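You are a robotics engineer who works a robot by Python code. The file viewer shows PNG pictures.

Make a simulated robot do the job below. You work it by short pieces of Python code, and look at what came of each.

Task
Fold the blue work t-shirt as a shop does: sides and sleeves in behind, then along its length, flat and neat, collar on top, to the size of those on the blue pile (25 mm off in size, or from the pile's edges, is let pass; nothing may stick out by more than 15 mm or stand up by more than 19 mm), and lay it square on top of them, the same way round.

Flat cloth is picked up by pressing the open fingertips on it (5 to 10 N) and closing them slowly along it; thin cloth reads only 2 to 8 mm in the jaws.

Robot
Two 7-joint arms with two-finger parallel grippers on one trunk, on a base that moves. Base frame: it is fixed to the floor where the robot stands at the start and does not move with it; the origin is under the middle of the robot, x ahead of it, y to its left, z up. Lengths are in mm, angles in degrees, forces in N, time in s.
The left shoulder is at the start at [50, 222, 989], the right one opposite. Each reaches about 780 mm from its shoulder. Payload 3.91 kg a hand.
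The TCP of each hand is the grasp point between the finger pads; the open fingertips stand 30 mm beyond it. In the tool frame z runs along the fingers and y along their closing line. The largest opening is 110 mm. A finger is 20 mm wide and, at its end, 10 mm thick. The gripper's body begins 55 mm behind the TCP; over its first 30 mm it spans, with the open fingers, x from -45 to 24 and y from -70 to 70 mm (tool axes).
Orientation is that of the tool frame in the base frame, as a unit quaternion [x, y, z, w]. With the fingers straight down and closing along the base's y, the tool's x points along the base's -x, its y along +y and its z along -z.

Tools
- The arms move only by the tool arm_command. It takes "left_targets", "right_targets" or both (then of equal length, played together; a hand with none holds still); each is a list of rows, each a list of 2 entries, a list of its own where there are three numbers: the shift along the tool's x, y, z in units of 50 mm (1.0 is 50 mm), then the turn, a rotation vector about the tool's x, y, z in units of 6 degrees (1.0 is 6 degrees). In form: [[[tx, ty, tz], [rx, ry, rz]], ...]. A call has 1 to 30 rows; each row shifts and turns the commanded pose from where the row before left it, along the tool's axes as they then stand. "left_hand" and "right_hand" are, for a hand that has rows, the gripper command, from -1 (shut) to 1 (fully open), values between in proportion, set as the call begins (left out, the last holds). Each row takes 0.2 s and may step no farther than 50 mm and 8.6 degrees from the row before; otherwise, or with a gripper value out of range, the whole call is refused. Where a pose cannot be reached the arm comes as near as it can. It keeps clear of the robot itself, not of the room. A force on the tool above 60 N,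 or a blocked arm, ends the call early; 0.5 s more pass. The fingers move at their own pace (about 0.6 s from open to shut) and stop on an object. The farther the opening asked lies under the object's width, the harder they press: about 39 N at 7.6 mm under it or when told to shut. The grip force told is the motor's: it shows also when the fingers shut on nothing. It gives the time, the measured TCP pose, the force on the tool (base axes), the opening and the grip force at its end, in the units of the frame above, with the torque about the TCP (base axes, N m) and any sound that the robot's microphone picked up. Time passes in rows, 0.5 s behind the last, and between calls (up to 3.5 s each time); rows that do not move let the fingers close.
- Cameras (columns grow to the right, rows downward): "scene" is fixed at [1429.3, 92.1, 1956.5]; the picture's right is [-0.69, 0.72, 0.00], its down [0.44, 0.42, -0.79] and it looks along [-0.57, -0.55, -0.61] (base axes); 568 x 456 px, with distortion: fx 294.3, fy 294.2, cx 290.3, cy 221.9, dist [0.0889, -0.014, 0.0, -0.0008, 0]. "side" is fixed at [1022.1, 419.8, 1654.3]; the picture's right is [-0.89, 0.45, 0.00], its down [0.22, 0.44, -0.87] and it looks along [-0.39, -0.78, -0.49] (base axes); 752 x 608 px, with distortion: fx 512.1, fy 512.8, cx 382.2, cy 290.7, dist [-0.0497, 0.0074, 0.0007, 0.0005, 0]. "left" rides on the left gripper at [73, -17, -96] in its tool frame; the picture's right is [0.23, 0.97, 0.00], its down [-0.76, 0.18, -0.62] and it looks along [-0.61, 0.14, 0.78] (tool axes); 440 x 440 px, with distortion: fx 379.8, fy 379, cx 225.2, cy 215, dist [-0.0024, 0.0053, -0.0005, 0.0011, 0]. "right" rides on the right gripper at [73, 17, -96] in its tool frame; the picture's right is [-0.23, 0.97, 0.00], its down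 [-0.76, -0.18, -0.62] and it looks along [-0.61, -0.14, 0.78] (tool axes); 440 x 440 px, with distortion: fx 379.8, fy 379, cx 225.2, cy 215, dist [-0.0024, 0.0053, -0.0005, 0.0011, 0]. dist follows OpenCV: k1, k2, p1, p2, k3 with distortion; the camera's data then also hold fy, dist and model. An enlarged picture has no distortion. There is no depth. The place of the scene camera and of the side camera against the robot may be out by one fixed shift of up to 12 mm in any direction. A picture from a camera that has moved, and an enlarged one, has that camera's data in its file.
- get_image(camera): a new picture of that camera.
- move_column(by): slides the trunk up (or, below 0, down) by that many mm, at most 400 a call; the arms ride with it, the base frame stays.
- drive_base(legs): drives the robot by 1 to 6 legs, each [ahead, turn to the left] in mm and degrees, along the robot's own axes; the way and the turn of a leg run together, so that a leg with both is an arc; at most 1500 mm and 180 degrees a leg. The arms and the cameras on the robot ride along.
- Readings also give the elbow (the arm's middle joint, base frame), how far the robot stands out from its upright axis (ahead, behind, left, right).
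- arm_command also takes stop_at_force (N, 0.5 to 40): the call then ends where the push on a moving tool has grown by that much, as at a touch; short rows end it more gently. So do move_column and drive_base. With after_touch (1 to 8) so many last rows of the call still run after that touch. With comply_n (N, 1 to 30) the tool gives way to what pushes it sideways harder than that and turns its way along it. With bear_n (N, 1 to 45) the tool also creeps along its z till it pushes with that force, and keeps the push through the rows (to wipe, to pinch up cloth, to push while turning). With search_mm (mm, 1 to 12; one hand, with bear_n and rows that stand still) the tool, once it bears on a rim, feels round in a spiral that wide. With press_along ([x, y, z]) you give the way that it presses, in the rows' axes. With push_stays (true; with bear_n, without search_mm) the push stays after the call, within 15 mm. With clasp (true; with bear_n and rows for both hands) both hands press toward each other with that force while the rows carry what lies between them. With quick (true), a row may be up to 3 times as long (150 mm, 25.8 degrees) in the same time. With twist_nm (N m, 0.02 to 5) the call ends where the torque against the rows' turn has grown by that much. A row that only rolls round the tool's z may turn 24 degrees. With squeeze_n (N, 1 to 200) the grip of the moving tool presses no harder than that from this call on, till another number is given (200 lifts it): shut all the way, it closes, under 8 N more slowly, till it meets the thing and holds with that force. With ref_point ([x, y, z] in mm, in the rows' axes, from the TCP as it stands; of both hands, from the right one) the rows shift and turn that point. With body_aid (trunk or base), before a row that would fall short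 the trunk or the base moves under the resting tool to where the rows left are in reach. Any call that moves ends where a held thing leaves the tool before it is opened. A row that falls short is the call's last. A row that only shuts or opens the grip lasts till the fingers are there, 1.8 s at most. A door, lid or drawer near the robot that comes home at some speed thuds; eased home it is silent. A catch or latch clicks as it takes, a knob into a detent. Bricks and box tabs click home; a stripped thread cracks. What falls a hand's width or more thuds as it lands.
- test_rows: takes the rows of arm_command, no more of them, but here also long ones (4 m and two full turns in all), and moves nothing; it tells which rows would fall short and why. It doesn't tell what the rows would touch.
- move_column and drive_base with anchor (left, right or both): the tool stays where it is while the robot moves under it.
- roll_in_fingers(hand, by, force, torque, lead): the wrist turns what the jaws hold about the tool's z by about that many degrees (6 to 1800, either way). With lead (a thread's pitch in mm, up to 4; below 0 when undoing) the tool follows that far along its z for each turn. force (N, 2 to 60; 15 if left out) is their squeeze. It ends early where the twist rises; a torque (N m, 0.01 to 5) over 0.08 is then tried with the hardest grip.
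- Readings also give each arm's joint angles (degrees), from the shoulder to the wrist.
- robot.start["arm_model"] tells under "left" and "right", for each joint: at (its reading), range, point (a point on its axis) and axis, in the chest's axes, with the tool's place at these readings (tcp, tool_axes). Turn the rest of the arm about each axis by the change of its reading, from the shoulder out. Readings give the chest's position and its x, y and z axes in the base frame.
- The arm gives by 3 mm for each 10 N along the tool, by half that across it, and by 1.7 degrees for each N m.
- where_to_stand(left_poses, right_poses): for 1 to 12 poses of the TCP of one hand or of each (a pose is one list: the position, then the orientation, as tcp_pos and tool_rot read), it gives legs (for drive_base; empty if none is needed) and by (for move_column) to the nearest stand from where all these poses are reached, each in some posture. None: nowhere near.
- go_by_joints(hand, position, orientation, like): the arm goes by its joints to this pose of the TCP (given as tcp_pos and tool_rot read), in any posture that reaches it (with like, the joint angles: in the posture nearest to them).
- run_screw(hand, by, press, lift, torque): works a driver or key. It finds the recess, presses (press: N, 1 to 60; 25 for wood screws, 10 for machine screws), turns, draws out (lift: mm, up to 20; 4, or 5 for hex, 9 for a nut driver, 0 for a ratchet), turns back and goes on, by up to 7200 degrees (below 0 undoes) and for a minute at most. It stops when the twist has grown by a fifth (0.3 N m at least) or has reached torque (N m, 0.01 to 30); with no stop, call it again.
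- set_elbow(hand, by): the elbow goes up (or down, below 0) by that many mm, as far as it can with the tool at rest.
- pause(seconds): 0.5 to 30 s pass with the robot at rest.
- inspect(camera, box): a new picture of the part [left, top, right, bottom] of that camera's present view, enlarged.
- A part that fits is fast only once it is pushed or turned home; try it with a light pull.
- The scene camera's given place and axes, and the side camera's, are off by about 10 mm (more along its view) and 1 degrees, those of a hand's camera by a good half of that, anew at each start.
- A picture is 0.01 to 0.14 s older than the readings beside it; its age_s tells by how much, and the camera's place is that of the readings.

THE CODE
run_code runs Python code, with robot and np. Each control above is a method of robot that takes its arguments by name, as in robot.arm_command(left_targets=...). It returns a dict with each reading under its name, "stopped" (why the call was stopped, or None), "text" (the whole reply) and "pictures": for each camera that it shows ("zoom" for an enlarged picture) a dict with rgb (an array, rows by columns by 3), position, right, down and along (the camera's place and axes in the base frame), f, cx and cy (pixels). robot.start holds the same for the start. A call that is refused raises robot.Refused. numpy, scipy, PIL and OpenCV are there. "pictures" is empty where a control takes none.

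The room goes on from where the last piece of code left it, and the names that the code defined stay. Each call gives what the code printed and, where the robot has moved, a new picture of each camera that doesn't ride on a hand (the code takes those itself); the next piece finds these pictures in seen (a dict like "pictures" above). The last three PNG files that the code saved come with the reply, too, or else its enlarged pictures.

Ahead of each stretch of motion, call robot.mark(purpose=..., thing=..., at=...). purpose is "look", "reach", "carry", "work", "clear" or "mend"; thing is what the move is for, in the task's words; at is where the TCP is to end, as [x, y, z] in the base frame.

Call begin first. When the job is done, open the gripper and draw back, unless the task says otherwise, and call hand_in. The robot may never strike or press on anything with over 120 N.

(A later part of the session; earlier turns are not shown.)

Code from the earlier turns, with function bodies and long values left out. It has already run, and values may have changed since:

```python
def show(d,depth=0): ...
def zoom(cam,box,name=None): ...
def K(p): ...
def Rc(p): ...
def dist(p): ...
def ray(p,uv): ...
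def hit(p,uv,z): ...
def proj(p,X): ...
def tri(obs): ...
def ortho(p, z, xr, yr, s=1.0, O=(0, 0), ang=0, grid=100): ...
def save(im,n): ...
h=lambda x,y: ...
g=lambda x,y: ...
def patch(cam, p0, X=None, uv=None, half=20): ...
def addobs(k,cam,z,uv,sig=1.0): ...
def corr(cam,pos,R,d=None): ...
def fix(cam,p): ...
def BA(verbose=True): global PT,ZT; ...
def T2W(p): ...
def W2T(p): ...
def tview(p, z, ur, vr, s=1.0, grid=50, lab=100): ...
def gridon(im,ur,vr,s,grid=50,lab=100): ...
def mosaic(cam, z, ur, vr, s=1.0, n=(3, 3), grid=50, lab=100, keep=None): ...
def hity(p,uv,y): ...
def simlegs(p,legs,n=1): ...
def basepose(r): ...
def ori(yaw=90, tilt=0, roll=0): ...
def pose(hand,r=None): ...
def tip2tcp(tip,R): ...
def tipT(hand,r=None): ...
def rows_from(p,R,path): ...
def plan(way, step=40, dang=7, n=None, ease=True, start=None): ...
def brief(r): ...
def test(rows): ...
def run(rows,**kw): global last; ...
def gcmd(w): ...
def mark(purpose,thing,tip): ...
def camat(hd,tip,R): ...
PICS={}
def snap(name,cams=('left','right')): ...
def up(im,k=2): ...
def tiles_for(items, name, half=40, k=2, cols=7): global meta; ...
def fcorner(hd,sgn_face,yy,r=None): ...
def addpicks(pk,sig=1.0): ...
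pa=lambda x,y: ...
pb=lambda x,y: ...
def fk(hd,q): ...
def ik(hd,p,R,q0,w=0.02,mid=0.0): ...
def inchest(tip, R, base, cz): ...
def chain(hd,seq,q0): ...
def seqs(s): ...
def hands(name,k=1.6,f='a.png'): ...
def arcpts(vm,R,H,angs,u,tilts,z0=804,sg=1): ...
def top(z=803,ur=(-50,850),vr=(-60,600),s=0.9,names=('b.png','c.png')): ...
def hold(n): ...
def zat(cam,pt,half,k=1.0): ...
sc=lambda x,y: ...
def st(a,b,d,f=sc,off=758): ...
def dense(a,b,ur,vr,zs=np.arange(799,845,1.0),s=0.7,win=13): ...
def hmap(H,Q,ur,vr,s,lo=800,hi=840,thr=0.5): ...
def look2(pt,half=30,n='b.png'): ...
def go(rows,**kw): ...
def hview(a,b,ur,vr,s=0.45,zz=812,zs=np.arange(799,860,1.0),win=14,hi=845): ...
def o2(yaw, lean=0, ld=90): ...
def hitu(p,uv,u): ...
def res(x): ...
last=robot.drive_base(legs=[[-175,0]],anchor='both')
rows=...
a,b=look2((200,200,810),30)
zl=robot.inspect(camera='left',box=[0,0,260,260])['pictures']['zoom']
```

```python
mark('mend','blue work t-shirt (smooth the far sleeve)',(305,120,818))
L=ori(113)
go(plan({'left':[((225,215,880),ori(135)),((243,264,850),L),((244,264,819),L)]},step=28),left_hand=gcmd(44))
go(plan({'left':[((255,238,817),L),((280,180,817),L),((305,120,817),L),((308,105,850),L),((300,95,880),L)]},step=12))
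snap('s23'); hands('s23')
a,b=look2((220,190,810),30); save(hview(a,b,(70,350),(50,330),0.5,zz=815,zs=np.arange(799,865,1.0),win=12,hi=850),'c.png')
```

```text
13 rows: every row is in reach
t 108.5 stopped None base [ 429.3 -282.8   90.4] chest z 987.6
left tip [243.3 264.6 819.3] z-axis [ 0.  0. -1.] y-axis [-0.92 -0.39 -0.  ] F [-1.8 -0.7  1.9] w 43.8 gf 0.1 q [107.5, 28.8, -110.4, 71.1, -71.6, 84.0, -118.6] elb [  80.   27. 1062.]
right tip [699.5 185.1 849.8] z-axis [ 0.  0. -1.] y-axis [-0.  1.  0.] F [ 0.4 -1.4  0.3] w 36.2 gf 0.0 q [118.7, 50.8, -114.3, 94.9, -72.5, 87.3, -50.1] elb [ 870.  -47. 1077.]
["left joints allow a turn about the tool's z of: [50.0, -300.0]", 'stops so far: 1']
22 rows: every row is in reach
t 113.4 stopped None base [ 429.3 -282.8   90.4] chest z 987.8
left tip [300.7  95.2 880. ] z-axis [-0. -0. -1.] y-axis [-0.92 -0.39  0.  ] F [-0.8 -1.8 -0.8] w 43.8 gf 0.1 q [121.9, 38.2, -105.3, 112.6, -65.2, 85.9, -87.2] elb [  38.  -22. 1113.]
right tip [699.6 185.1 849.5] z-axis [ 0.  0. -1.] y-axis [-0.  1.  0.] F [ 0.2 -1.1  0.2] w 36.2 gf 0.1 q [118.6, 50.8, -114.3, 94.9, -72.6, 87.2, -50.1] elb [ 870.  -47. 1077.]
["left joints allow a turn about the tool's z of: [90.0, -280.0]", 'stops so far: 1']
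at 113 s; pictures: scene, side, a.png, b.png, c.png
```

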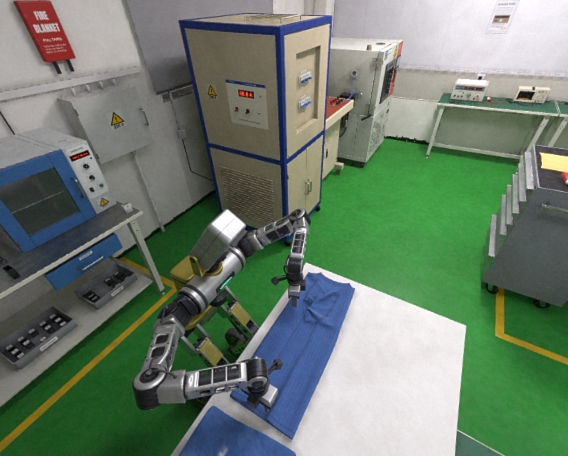

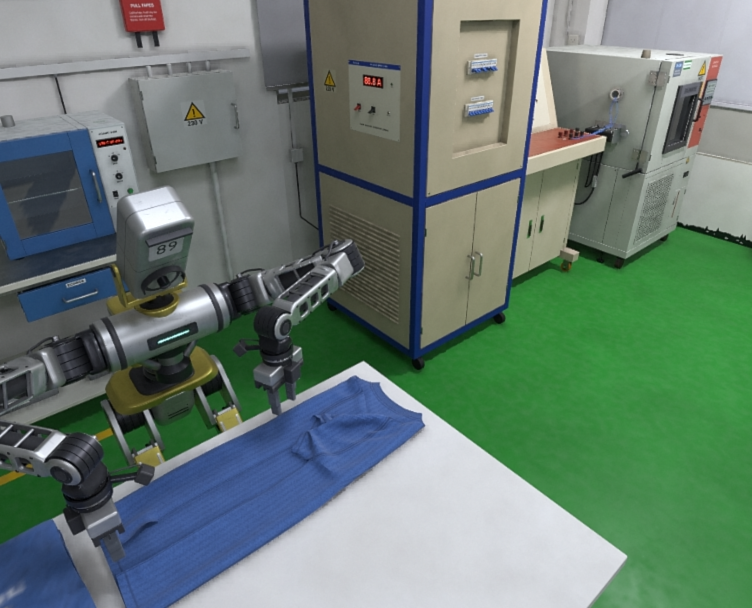

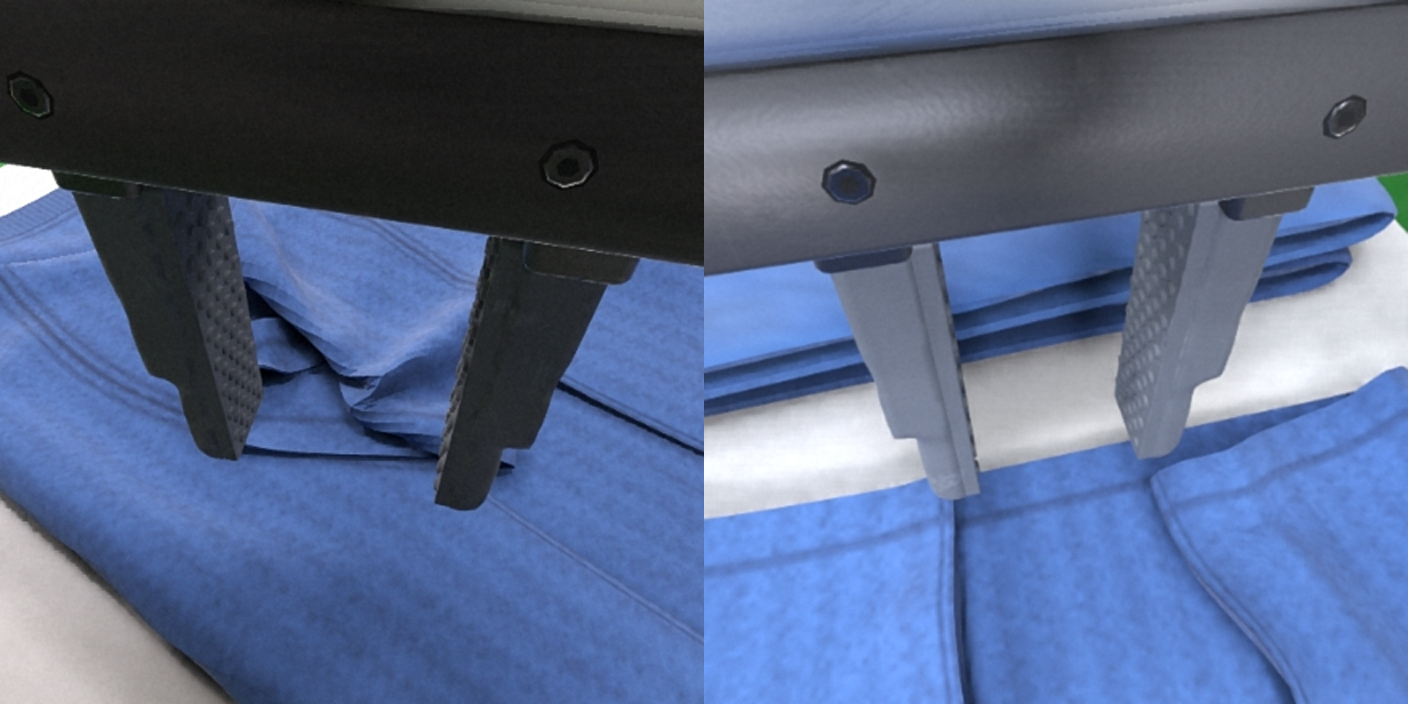

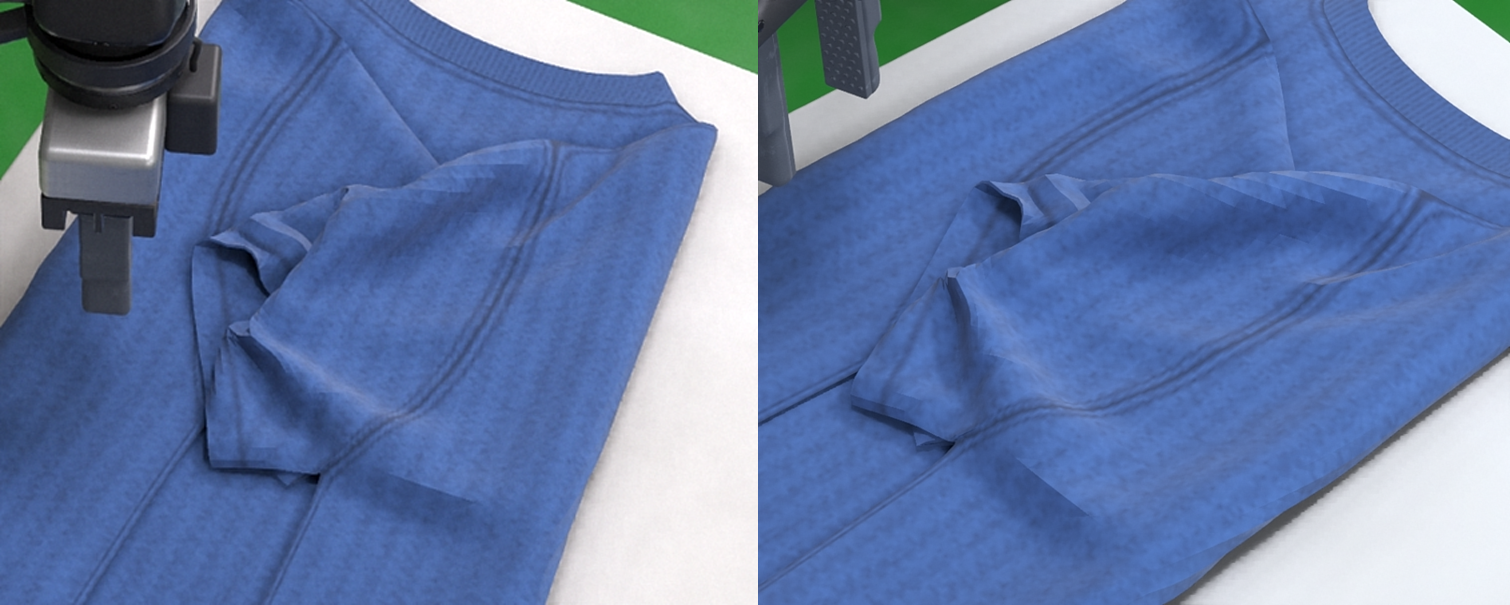

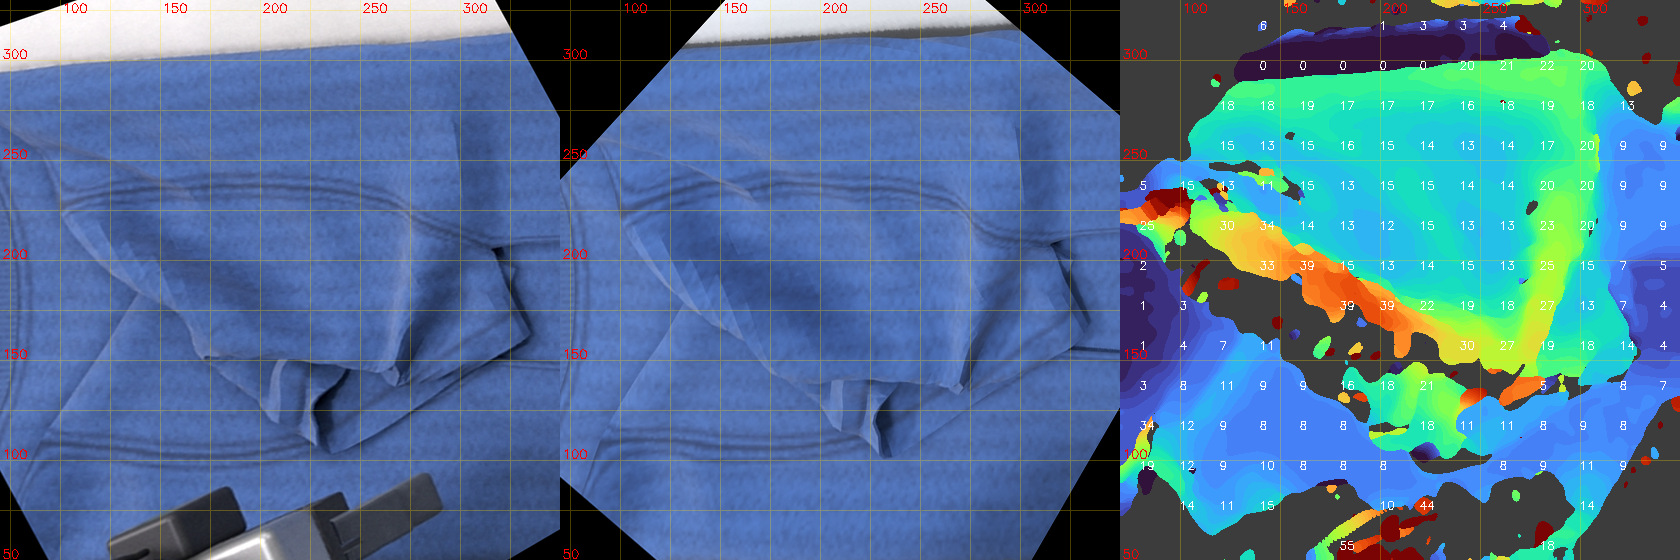

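```python
mark('mend','blue work t-shirt (roll the far shoulder crease back out)',(128,297,810))
L=ori(92)
go(plan({'left':[((190,200,882),ori(100)),((132,258,850),L),((130,260,811),L)]},step=28),left_hand=gcmd(50))
go(plan({'left':[((130,264,809.5),L),((128,297,809.5),L),((128,299,835),L),((150,250,885),ori(95))]},step=9,dang=5))
snap('s24'); hands('s24')
a,b=look2((190,200,810),32); save(hview(a,b,(40,350),(50,340),0.55,zz=815,zs=np.arange(799,865,1.0),win=12,hi=850),'c.png')
```

```text
12 rows: every row is in reach
t 116.2 stopped None base [ 429.3 -282.8   90.4] chest z 988.5
left tip [130.8 260.7 810.5] z-axis [ 0.  0. -1.] y-axis [-1.   -0.03 -0.  ] F [-1.5 -1.1  2.2] w 49.9 gf 0.0 q [106.3, 42.0, -110.0, 71.0, -75.8, 85.5, -152.0] elb [  22.   -6. 1047.]
right tip [699.6 185.  849.5] z-axis [ 0.  0. -1.] y-axis [-0.  1.  0.] F [ 0.4 -1.   0.3] w 36.2 gf 0.1 q [118.6, 50.8, -114.3, 95.0, -72.6, 87.1, -50.0] elb [ 870.  -47. 1078.]
["left joints allow a turn about the tool's z of: [20.0, -330.0]", 'stops so far: 1']
18 rows: every row is in reach
t 120.2 stopped None base [ 429.3 -282.8   90.4] chest z 988.5
left tip [149.8 250.  885.8] z-axis [ 0.  0. -1.] y-axis [-1.   -0.08 -0.  ] F [-0.1 -0.5  0.1] w 49.9 gf 0.2 q [113.0, 40.5, -106.2, 71.4, -73.4, 94.5, -146.5] elb [  28.  -11. 1077.]
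right tip [699.7 185.  849.6] z-axis [ 0.  0. -1.] y-axis [-0.  1.  0.] F [ 0.5 -1.   0.3] w 36.2 gf 0.1 q [118.6, 50.8, -114.3, 95.0, -72.6, 87.2, -50.0] elb [ 870.  -47. 1078.]
["left joints allow a turn about the tool's z of: [20.0, -330.0]", 'stops so far: 1']
at 120 s; pictures: scene, side, a.png, b.png, c.png
```

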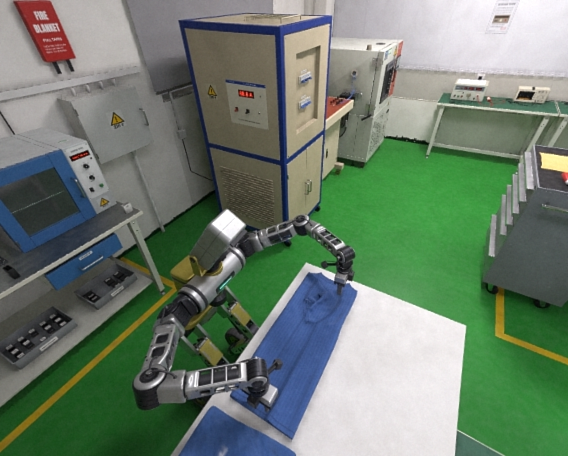

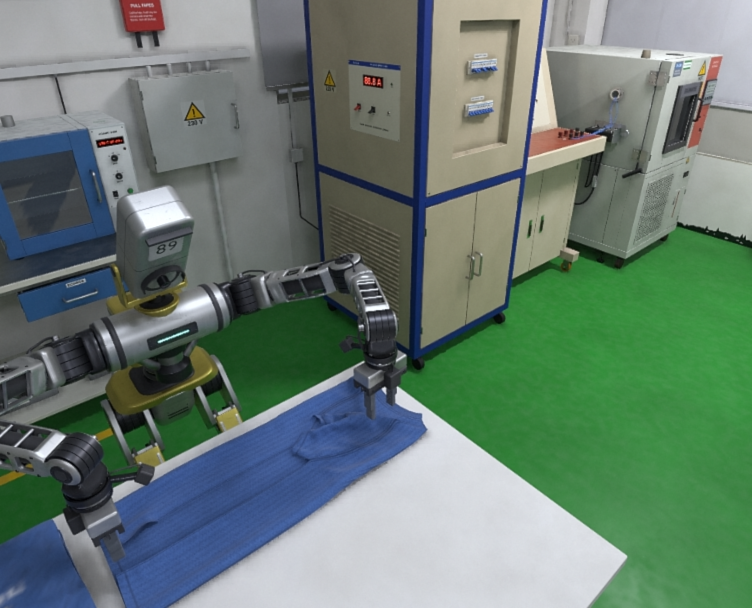

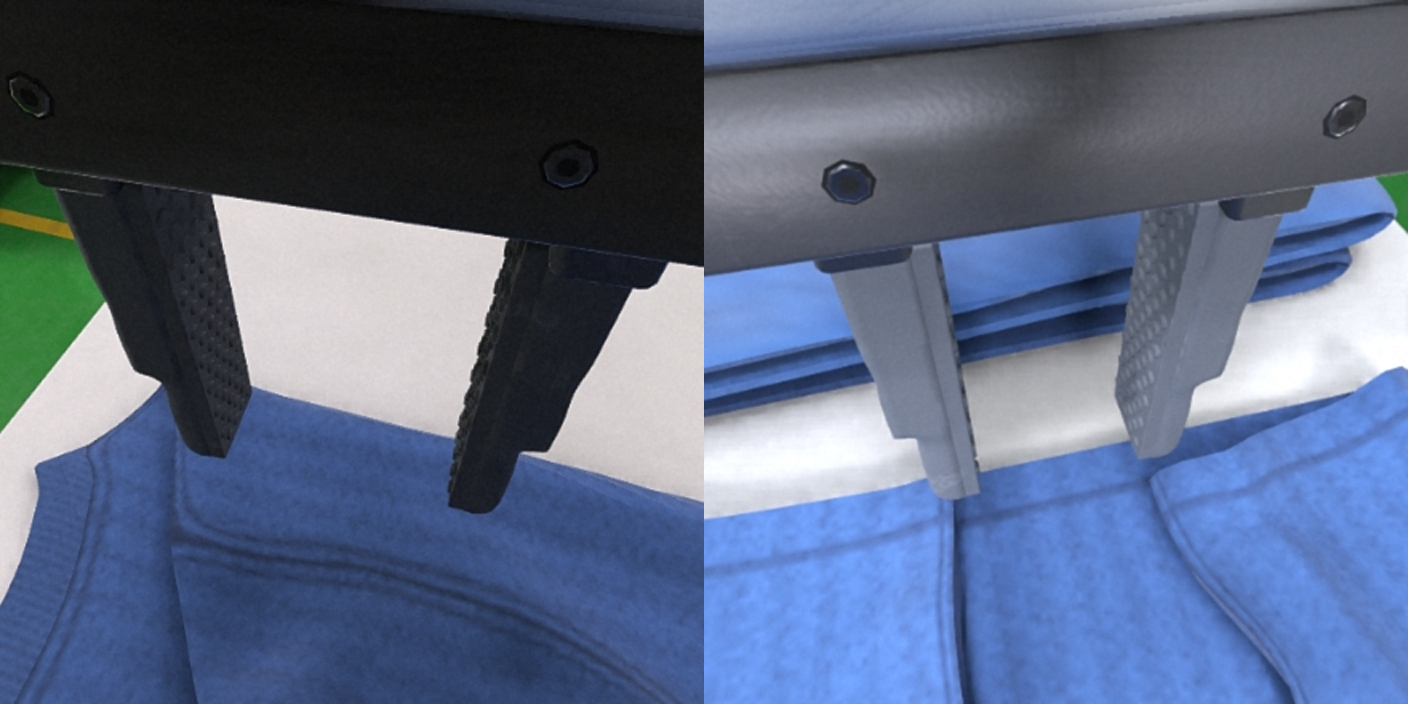

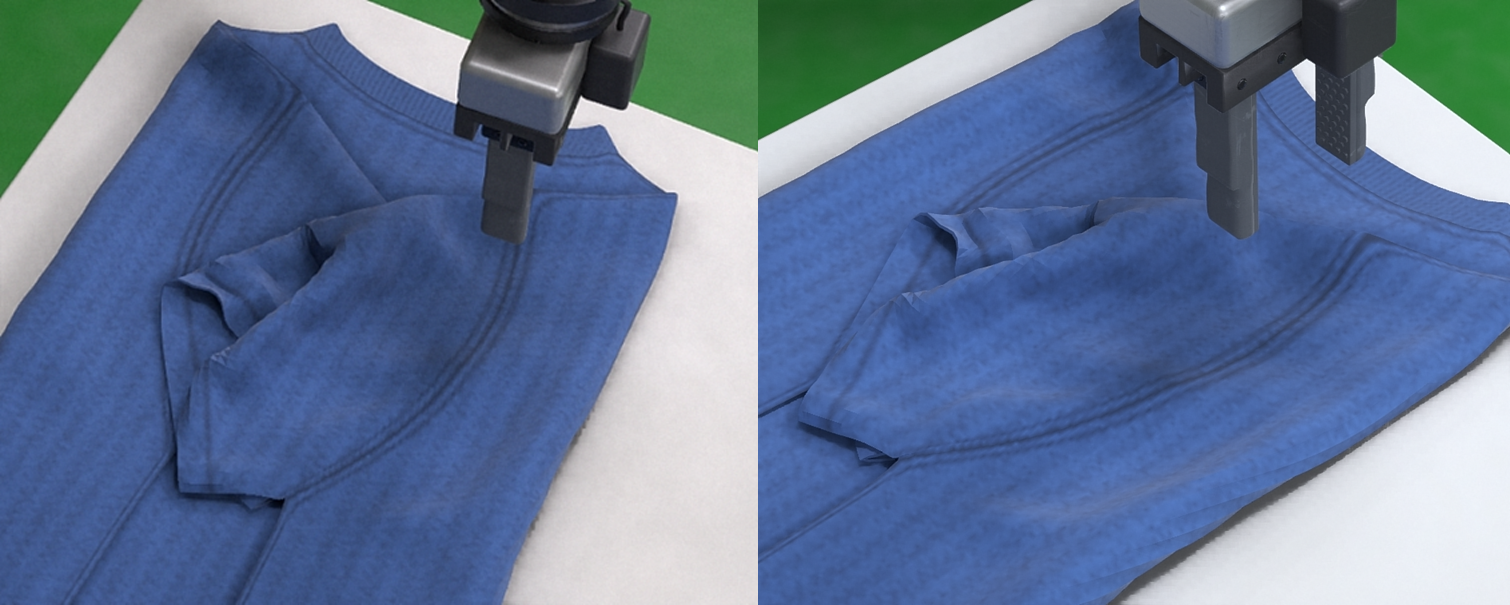

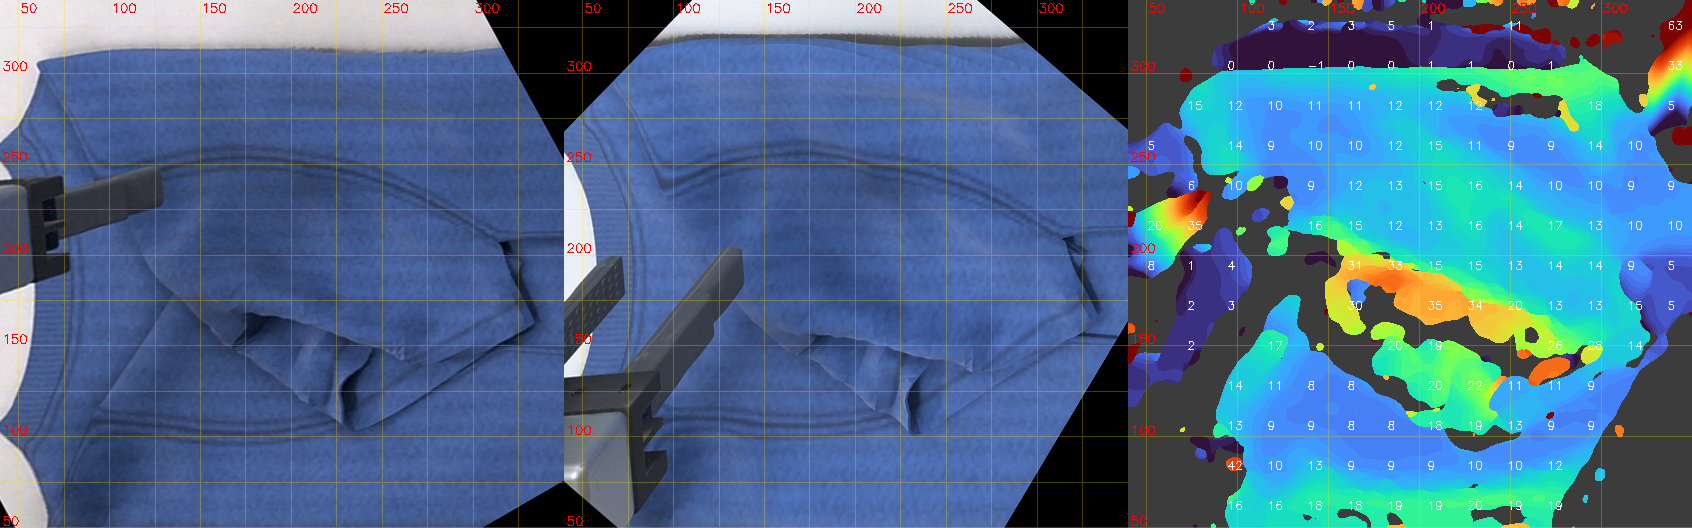

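```python
mark('mend','blue work t-shirt (draw out the far sleeve tip)',(225,120,812))
go(plan({'left':[((215,115,872),ori(92))]},step=28))
snap('s25',('left',))
zl=robot.inspect(camera='left',box=[90,60,350,320])['pictures']['zoom']; save(up(zl['rgb'][::-1,::-1],2.4),'a.png')
a,b=look2((225,150,815),17)
save(np.hstack([tview(p,820,(150,340),(70,220),0.33,10,50) for p in(fix('left',zl),a,b)]),'c.png')
```

```text
7 rows: every row is in reach
t 122.1 stopped None base [ 429.3 -282.8   90.4] chest z 987.9
left tip [215.  114.9 872.8] z-axis [ 0.  0. -1.] y-axis [-1.   -0.04 -0.  ] F [-1.2 -1.7 -1.4] w 49.9 gf 0.1 q [120.0, 52.2, -106.2, 111.7, -70.3, 90.7, -120.9] elb [ -16.  -59. 1082.]
right tip [699.6 185.1 849.6] z-axis [ 0.  0. -1.] y-axis [-0.  1.  0.] F [ 0.3 -0.5  0.1] w 36.2 gf 0.0 q [118.6, 50.8, -114.3, 94.9, -72.6, 87.2, -50.1] elb [ 870.  -47. 1078.]
["left joints allow a turn about the tool's z of: [50.0, -300.0]", 'stops so far: 1']
at 122 s; pictures: scene, side, a.png, b.png, c.png
```

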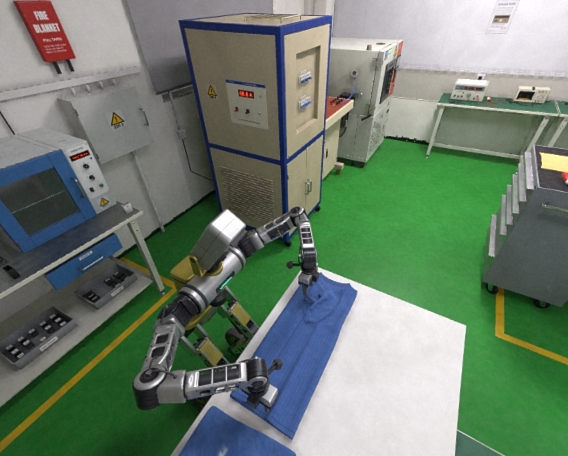

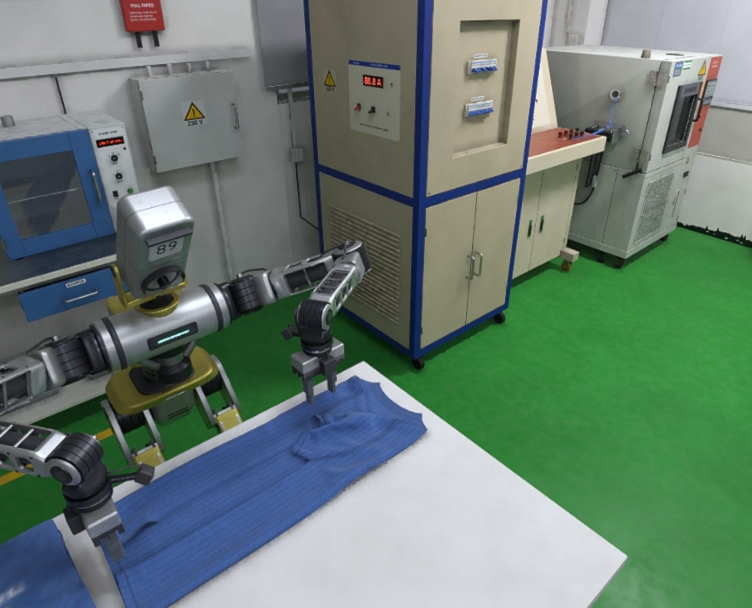

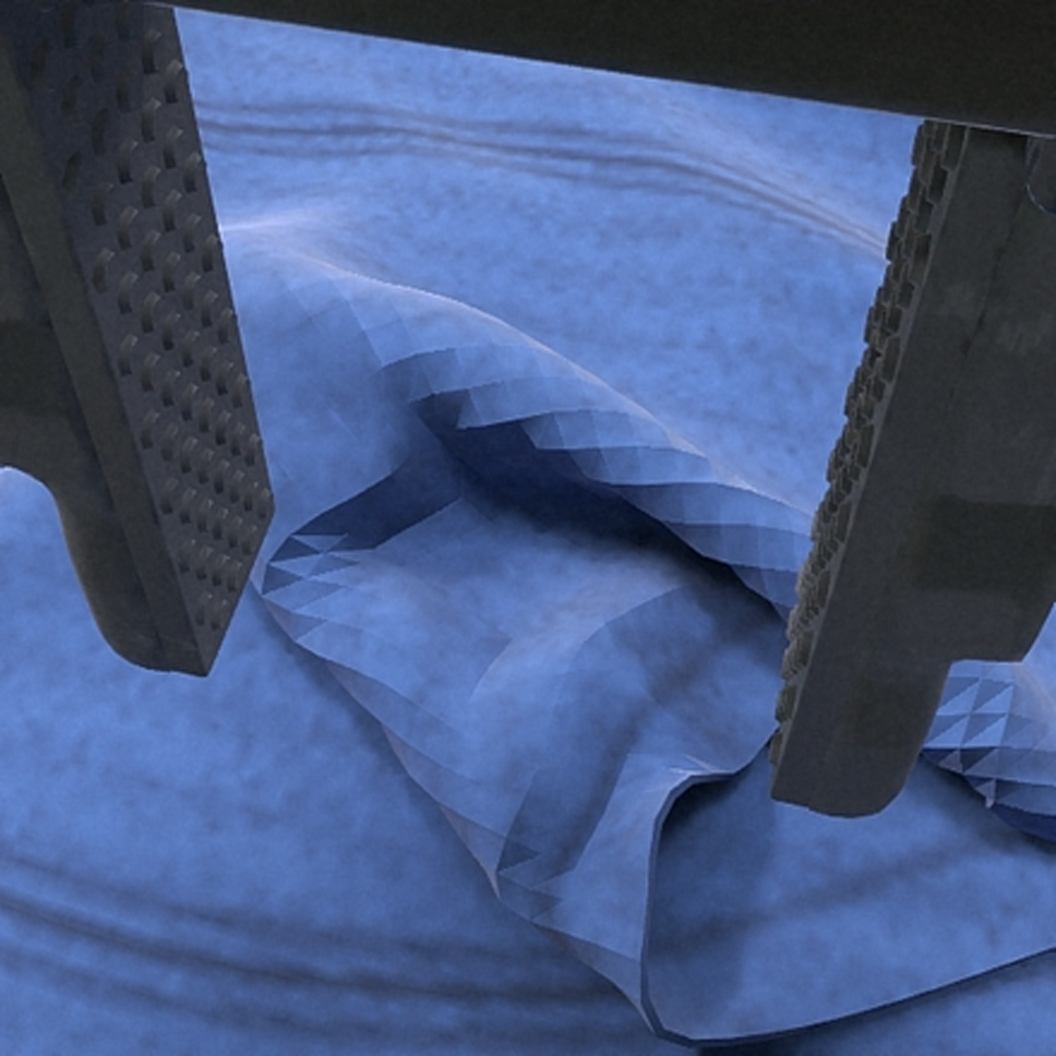

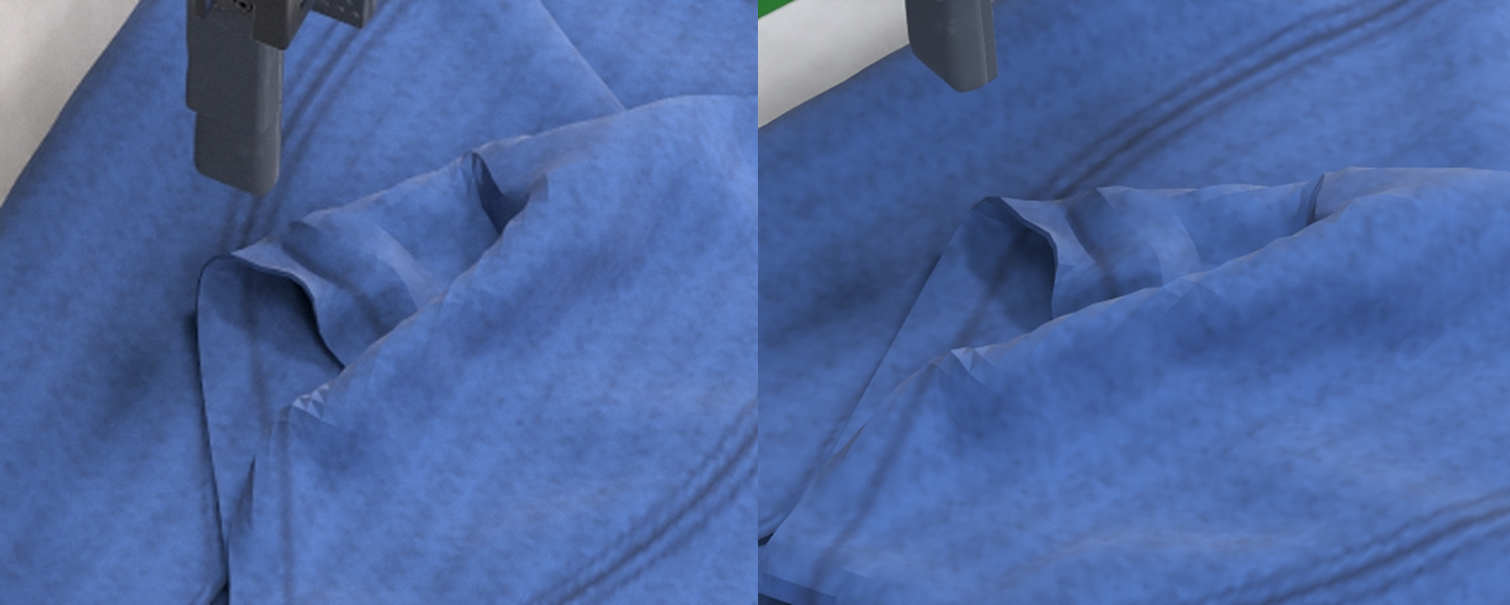

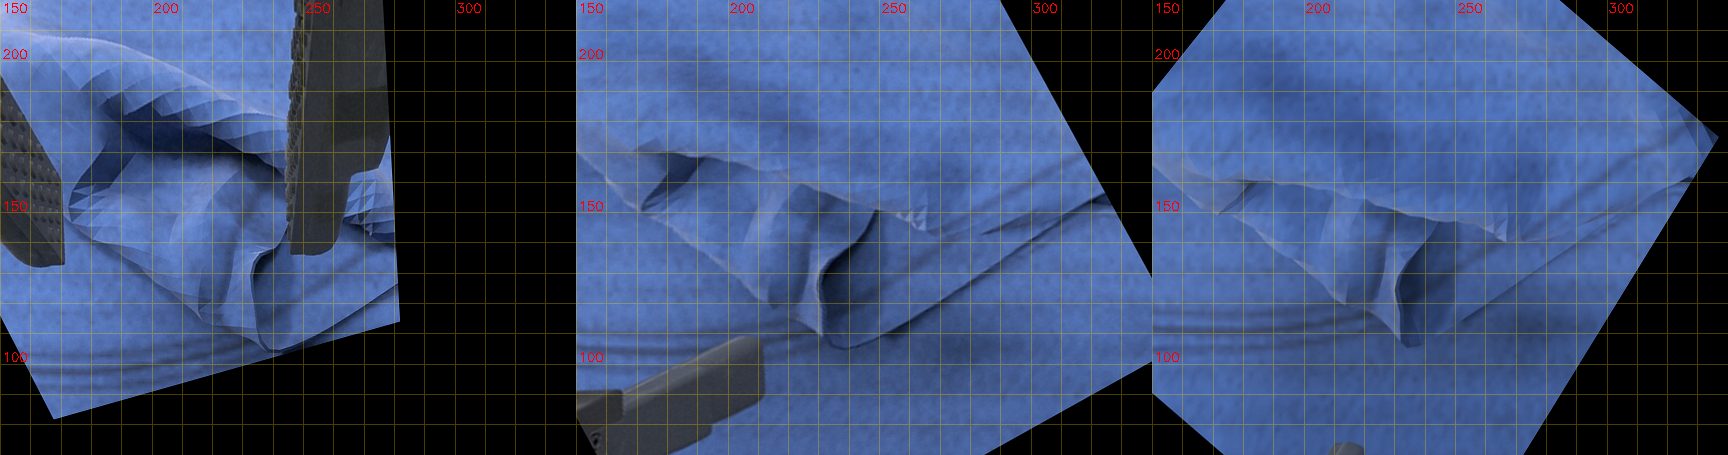

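```python
L=ori(92)
go(plan({'left':[((236,132,845),L),((236,133,813),L)]},step=16),left_hand=gcmd(34))
run({'left':hold(3)},left_hand=-1,squeeze_n=12)
snap('s26',('left',))
print('width',last['left_grip_width'])
if last['left_grip_width']>0.8:
    go(plan({'left':[((228,122,826),L),((205,90,826),L)]},step=10))
snap('s27',('left',))
save(np.hstack([up(PICS[(k,'left')]['rgb'][::-1,::-1],1.6) for k in('s26','s27')]),'a.png')
a,b=look2((215,160,815),26); save(hview(a,b,(40,350),(40,330),0.55,zz=815,zs=np.arange(799,865,1.0),win=12,hi=850),'c.png')
```

```text
6 rows: every row is in reach
t 123.7 stopped None base [ 429.3 -282.8   90.4] chest z 988.7
left tip [235.9 132.6 812.5] z-axis [-0.   -0.01 -1.  ] y-axis [-1.   -0.03  0.  ] F [-0.9 -4.2  1.3] w 33.9 gf 0.0 q [112.7, 47.1, -109.7, 109.9, -76.4, 82.7, -119.2] elb [   2.  -31. 1066.]
right tip [699.6 185.  849.4] z-axis [ 0.  0. -1.] y-axis [-0.  1.  0.] F [ 0.4 -0.5  0.1] w 36.2 gf 0.0 q [118.5, 50.8, -114.3, 95.0, -72.6, 87.1, -50.0] elb [ 870.  -47. 1078.]
["left joints allow a turn about the tool's z of: [50.0, -300.0]", 'stops so far: 1']
t 126.5 stopped None base [ 429.3 -282.8   90.4] chest z 988.7
left tip [235.9 132.7 812.3] z-axis [-0. -0. -1.] y-axis [-1.   -0.03  0.  ] F [-1.3 -4.1  1.6] w 2.3 gf 12.9 q [112.6, 47.1, -109.7, 109.9, -76.4, 82.7, -119.3] elb [   2.  -31. 1066.]
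right tip [699.6 185.  849.6] z-axis [ 0.  0. -1.] y-axis [-0.  1.  0.] F [ 0.5 -0.5  0.1] w 36.2 gf 0.0 q [118.5, 50.8, -114.3, 95.0, -72.6, 87.1, -50.0] elb [ 870.  -47. 1078.]
["left joints allow a turn about the tool's z of: [50.0, -300.0]", 'stops so far: 1']
width 2.3
7 rows: every row is in reach
t 128.3 stopped None base [ 429.3 -282.8   90.4] chest z 988.7
left tip [204.7  89.5 826.5] z-axis [-0. -0. -1.] y-axis [-1.   -0.03  0.  ] F [-0.1  0.8 -2.1] w 2.3 gf 12.7 q [116.1, 57.3, -108.8, 120.0, -76.2, 86.4, -118.5] elb [ -34.  -72. 1061.]
right tip [699.6 185.  849.6] z-axis [ 0.  0. -1.] y-axis [-0.  1.  0.] F [ 0.4 -0.5  0.1] w 36.2 gf 0.1 q [118.5, 50.8, -114.3, 95.0, -72.6, 87.1, -50.0] elb [ 870.  -47. 1078.]
["left joints allow a turn about the tool's z of: [50.0, -300.0]", 'stops so far: 1']
at 128 s; pictures: scene, side, a.png, b.png, c.png
```

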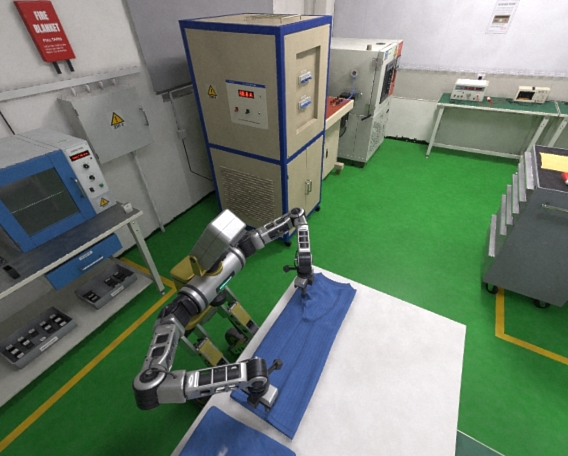

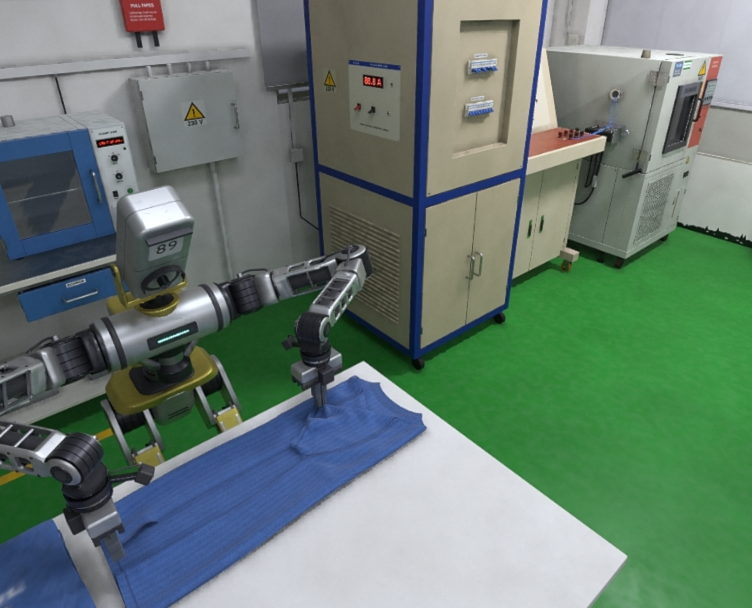

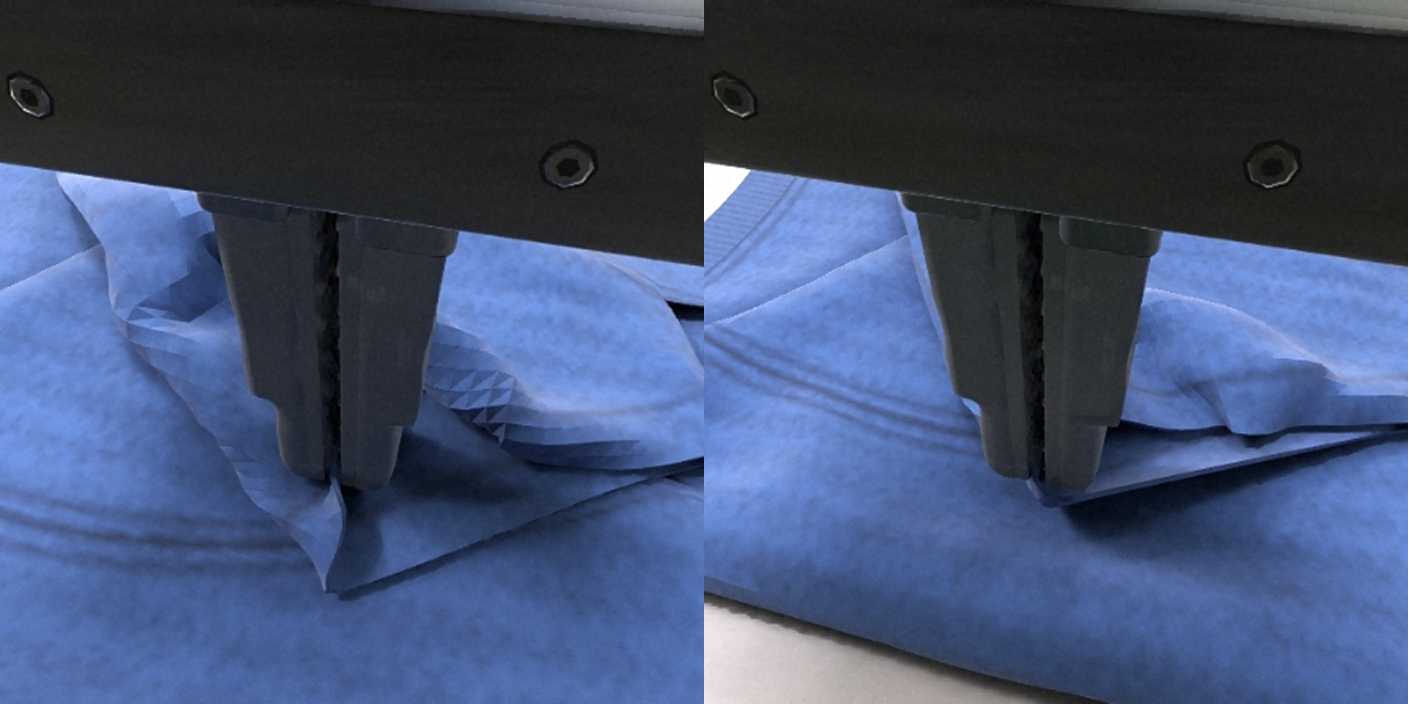

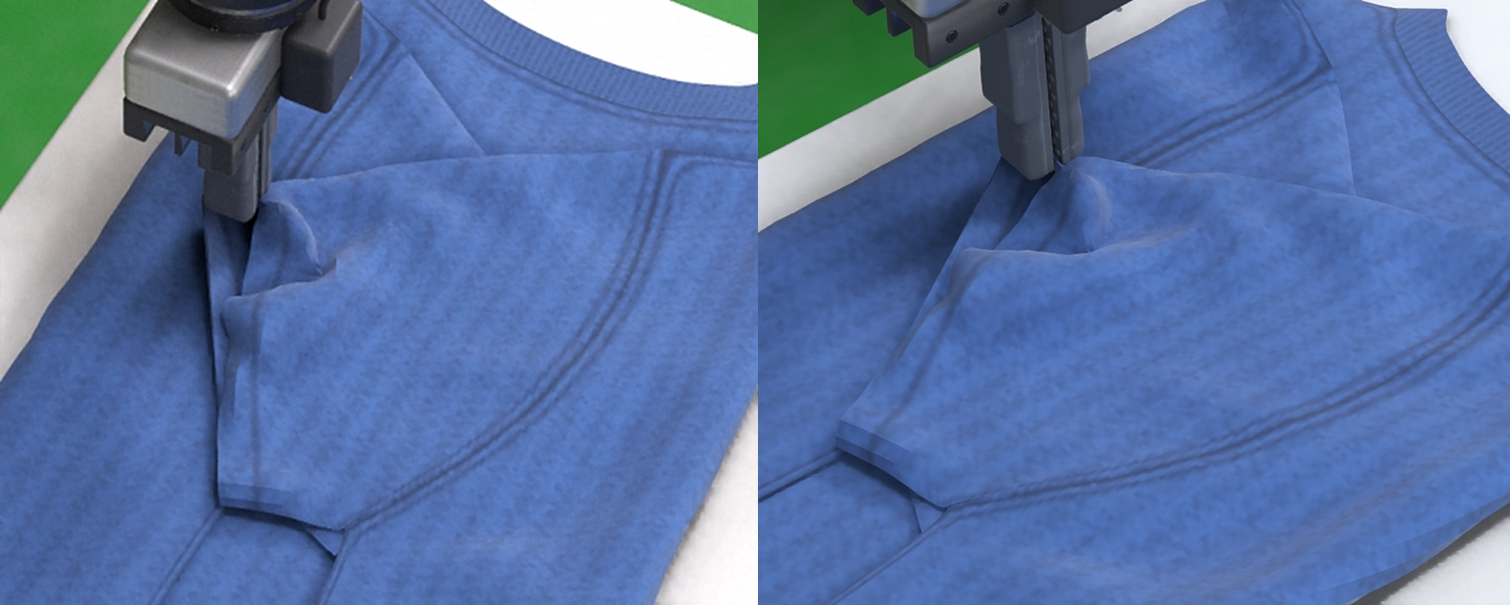

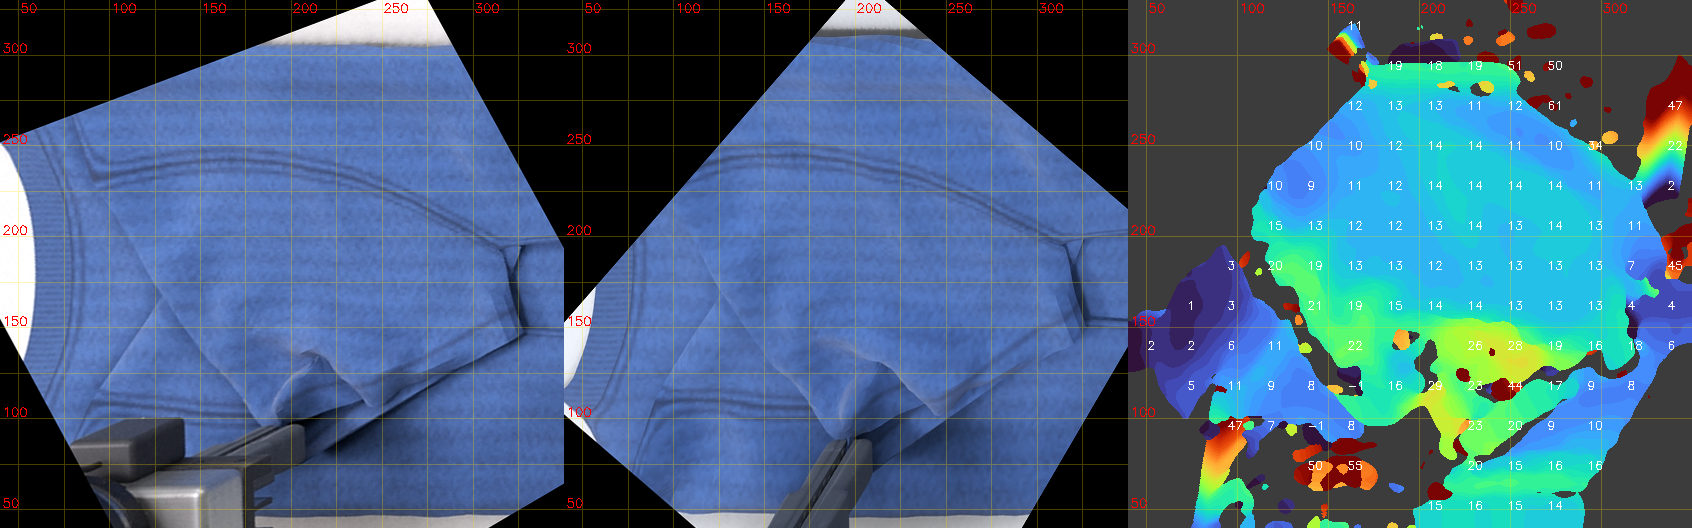

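```python
mark('clear','blue work t-shirt (far sleeve)',(190,60,890))
L=ori(92)
go(plan({'left':[((201,91,816),L)]},step=8))
go({'left':hold(1)+plan({'left':[((196,86,835),L),((190,60,890),L)]},step=18)['left']},left_hand=gcmd(40),squeeze_n=200)
a,b=look2((190,175,815),33); save(hview(a,b,(20,380),(20,340),0.6,zz=812,zs=np.arange(799,865,1.0),win=12,hi=840),'c.png')
save(mosaic('scene',810,(-50,850),(-60,450),0.7),'a.png')
```

```text
2 rows: every row is in reach
t 129.1 stopped None base [ 429.3 -282.8   90.4] chest z 988.7
left tip [201.9  91.4 815.2] z-axis [ 0.01 -0.   -1.  ] y-axis [-1.   -0.04 -0.01] F [ 0.2 -2.4  3.8] w 2.3 gf 13.1 q [114.7, 58.1, -109.4, 120.2, -77.9, 85.0, -118.8] elb [ -36.  -73. 1055.]
right tip [699.6 185.  849.6] z-axis [ 0.  0. -1.] y-axis [-0.  1.  0.] F [ 0.4 -0.4  0. ] w 36.2 gf 0.0 q [118.6, 50.8, -114.3, 95.0, -72.6, 87.1, -50.0] elb [ 870.  -47. 1078.]
["left joints allow a turn about the tool's z of: [50.0, -300.0]", 'stops so far: 1']
7 rows: every row is in reach
t 136.0 stopped None base [ 429.3 -282.8   90.4] chest z 988.4
left tip [189.8  59.5 890.7] z-axis [-0. -0. -1.] y-axis [-1.   -0.04  0.  ] F [ 0.6 -0.1 -1.2] w 40.3 gf 0.1 q [125.5, 61.9, -104.8, 122.5, -67.2, 95.6, -118.6] elb [ -46. -102. 1076.]
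right tip [699.5 184.9 849.6] z-axis [ 0.  0. -1.] y-axis [-0.  1.  0.] F [ 0.5 -0.5  0.3] w 36.2 gf 0.1 q [118.6, 50.8, -114.3, 95.0, -72.6, 87.2, -50.0] elb [ 870.  -47. 1078.]
["left joints allow a turn about the tool's z of: [50.0, -300.0]", 'stops so far: 1']
at 136 s; pictures: scene, side, b.png, c.png, a.png
```

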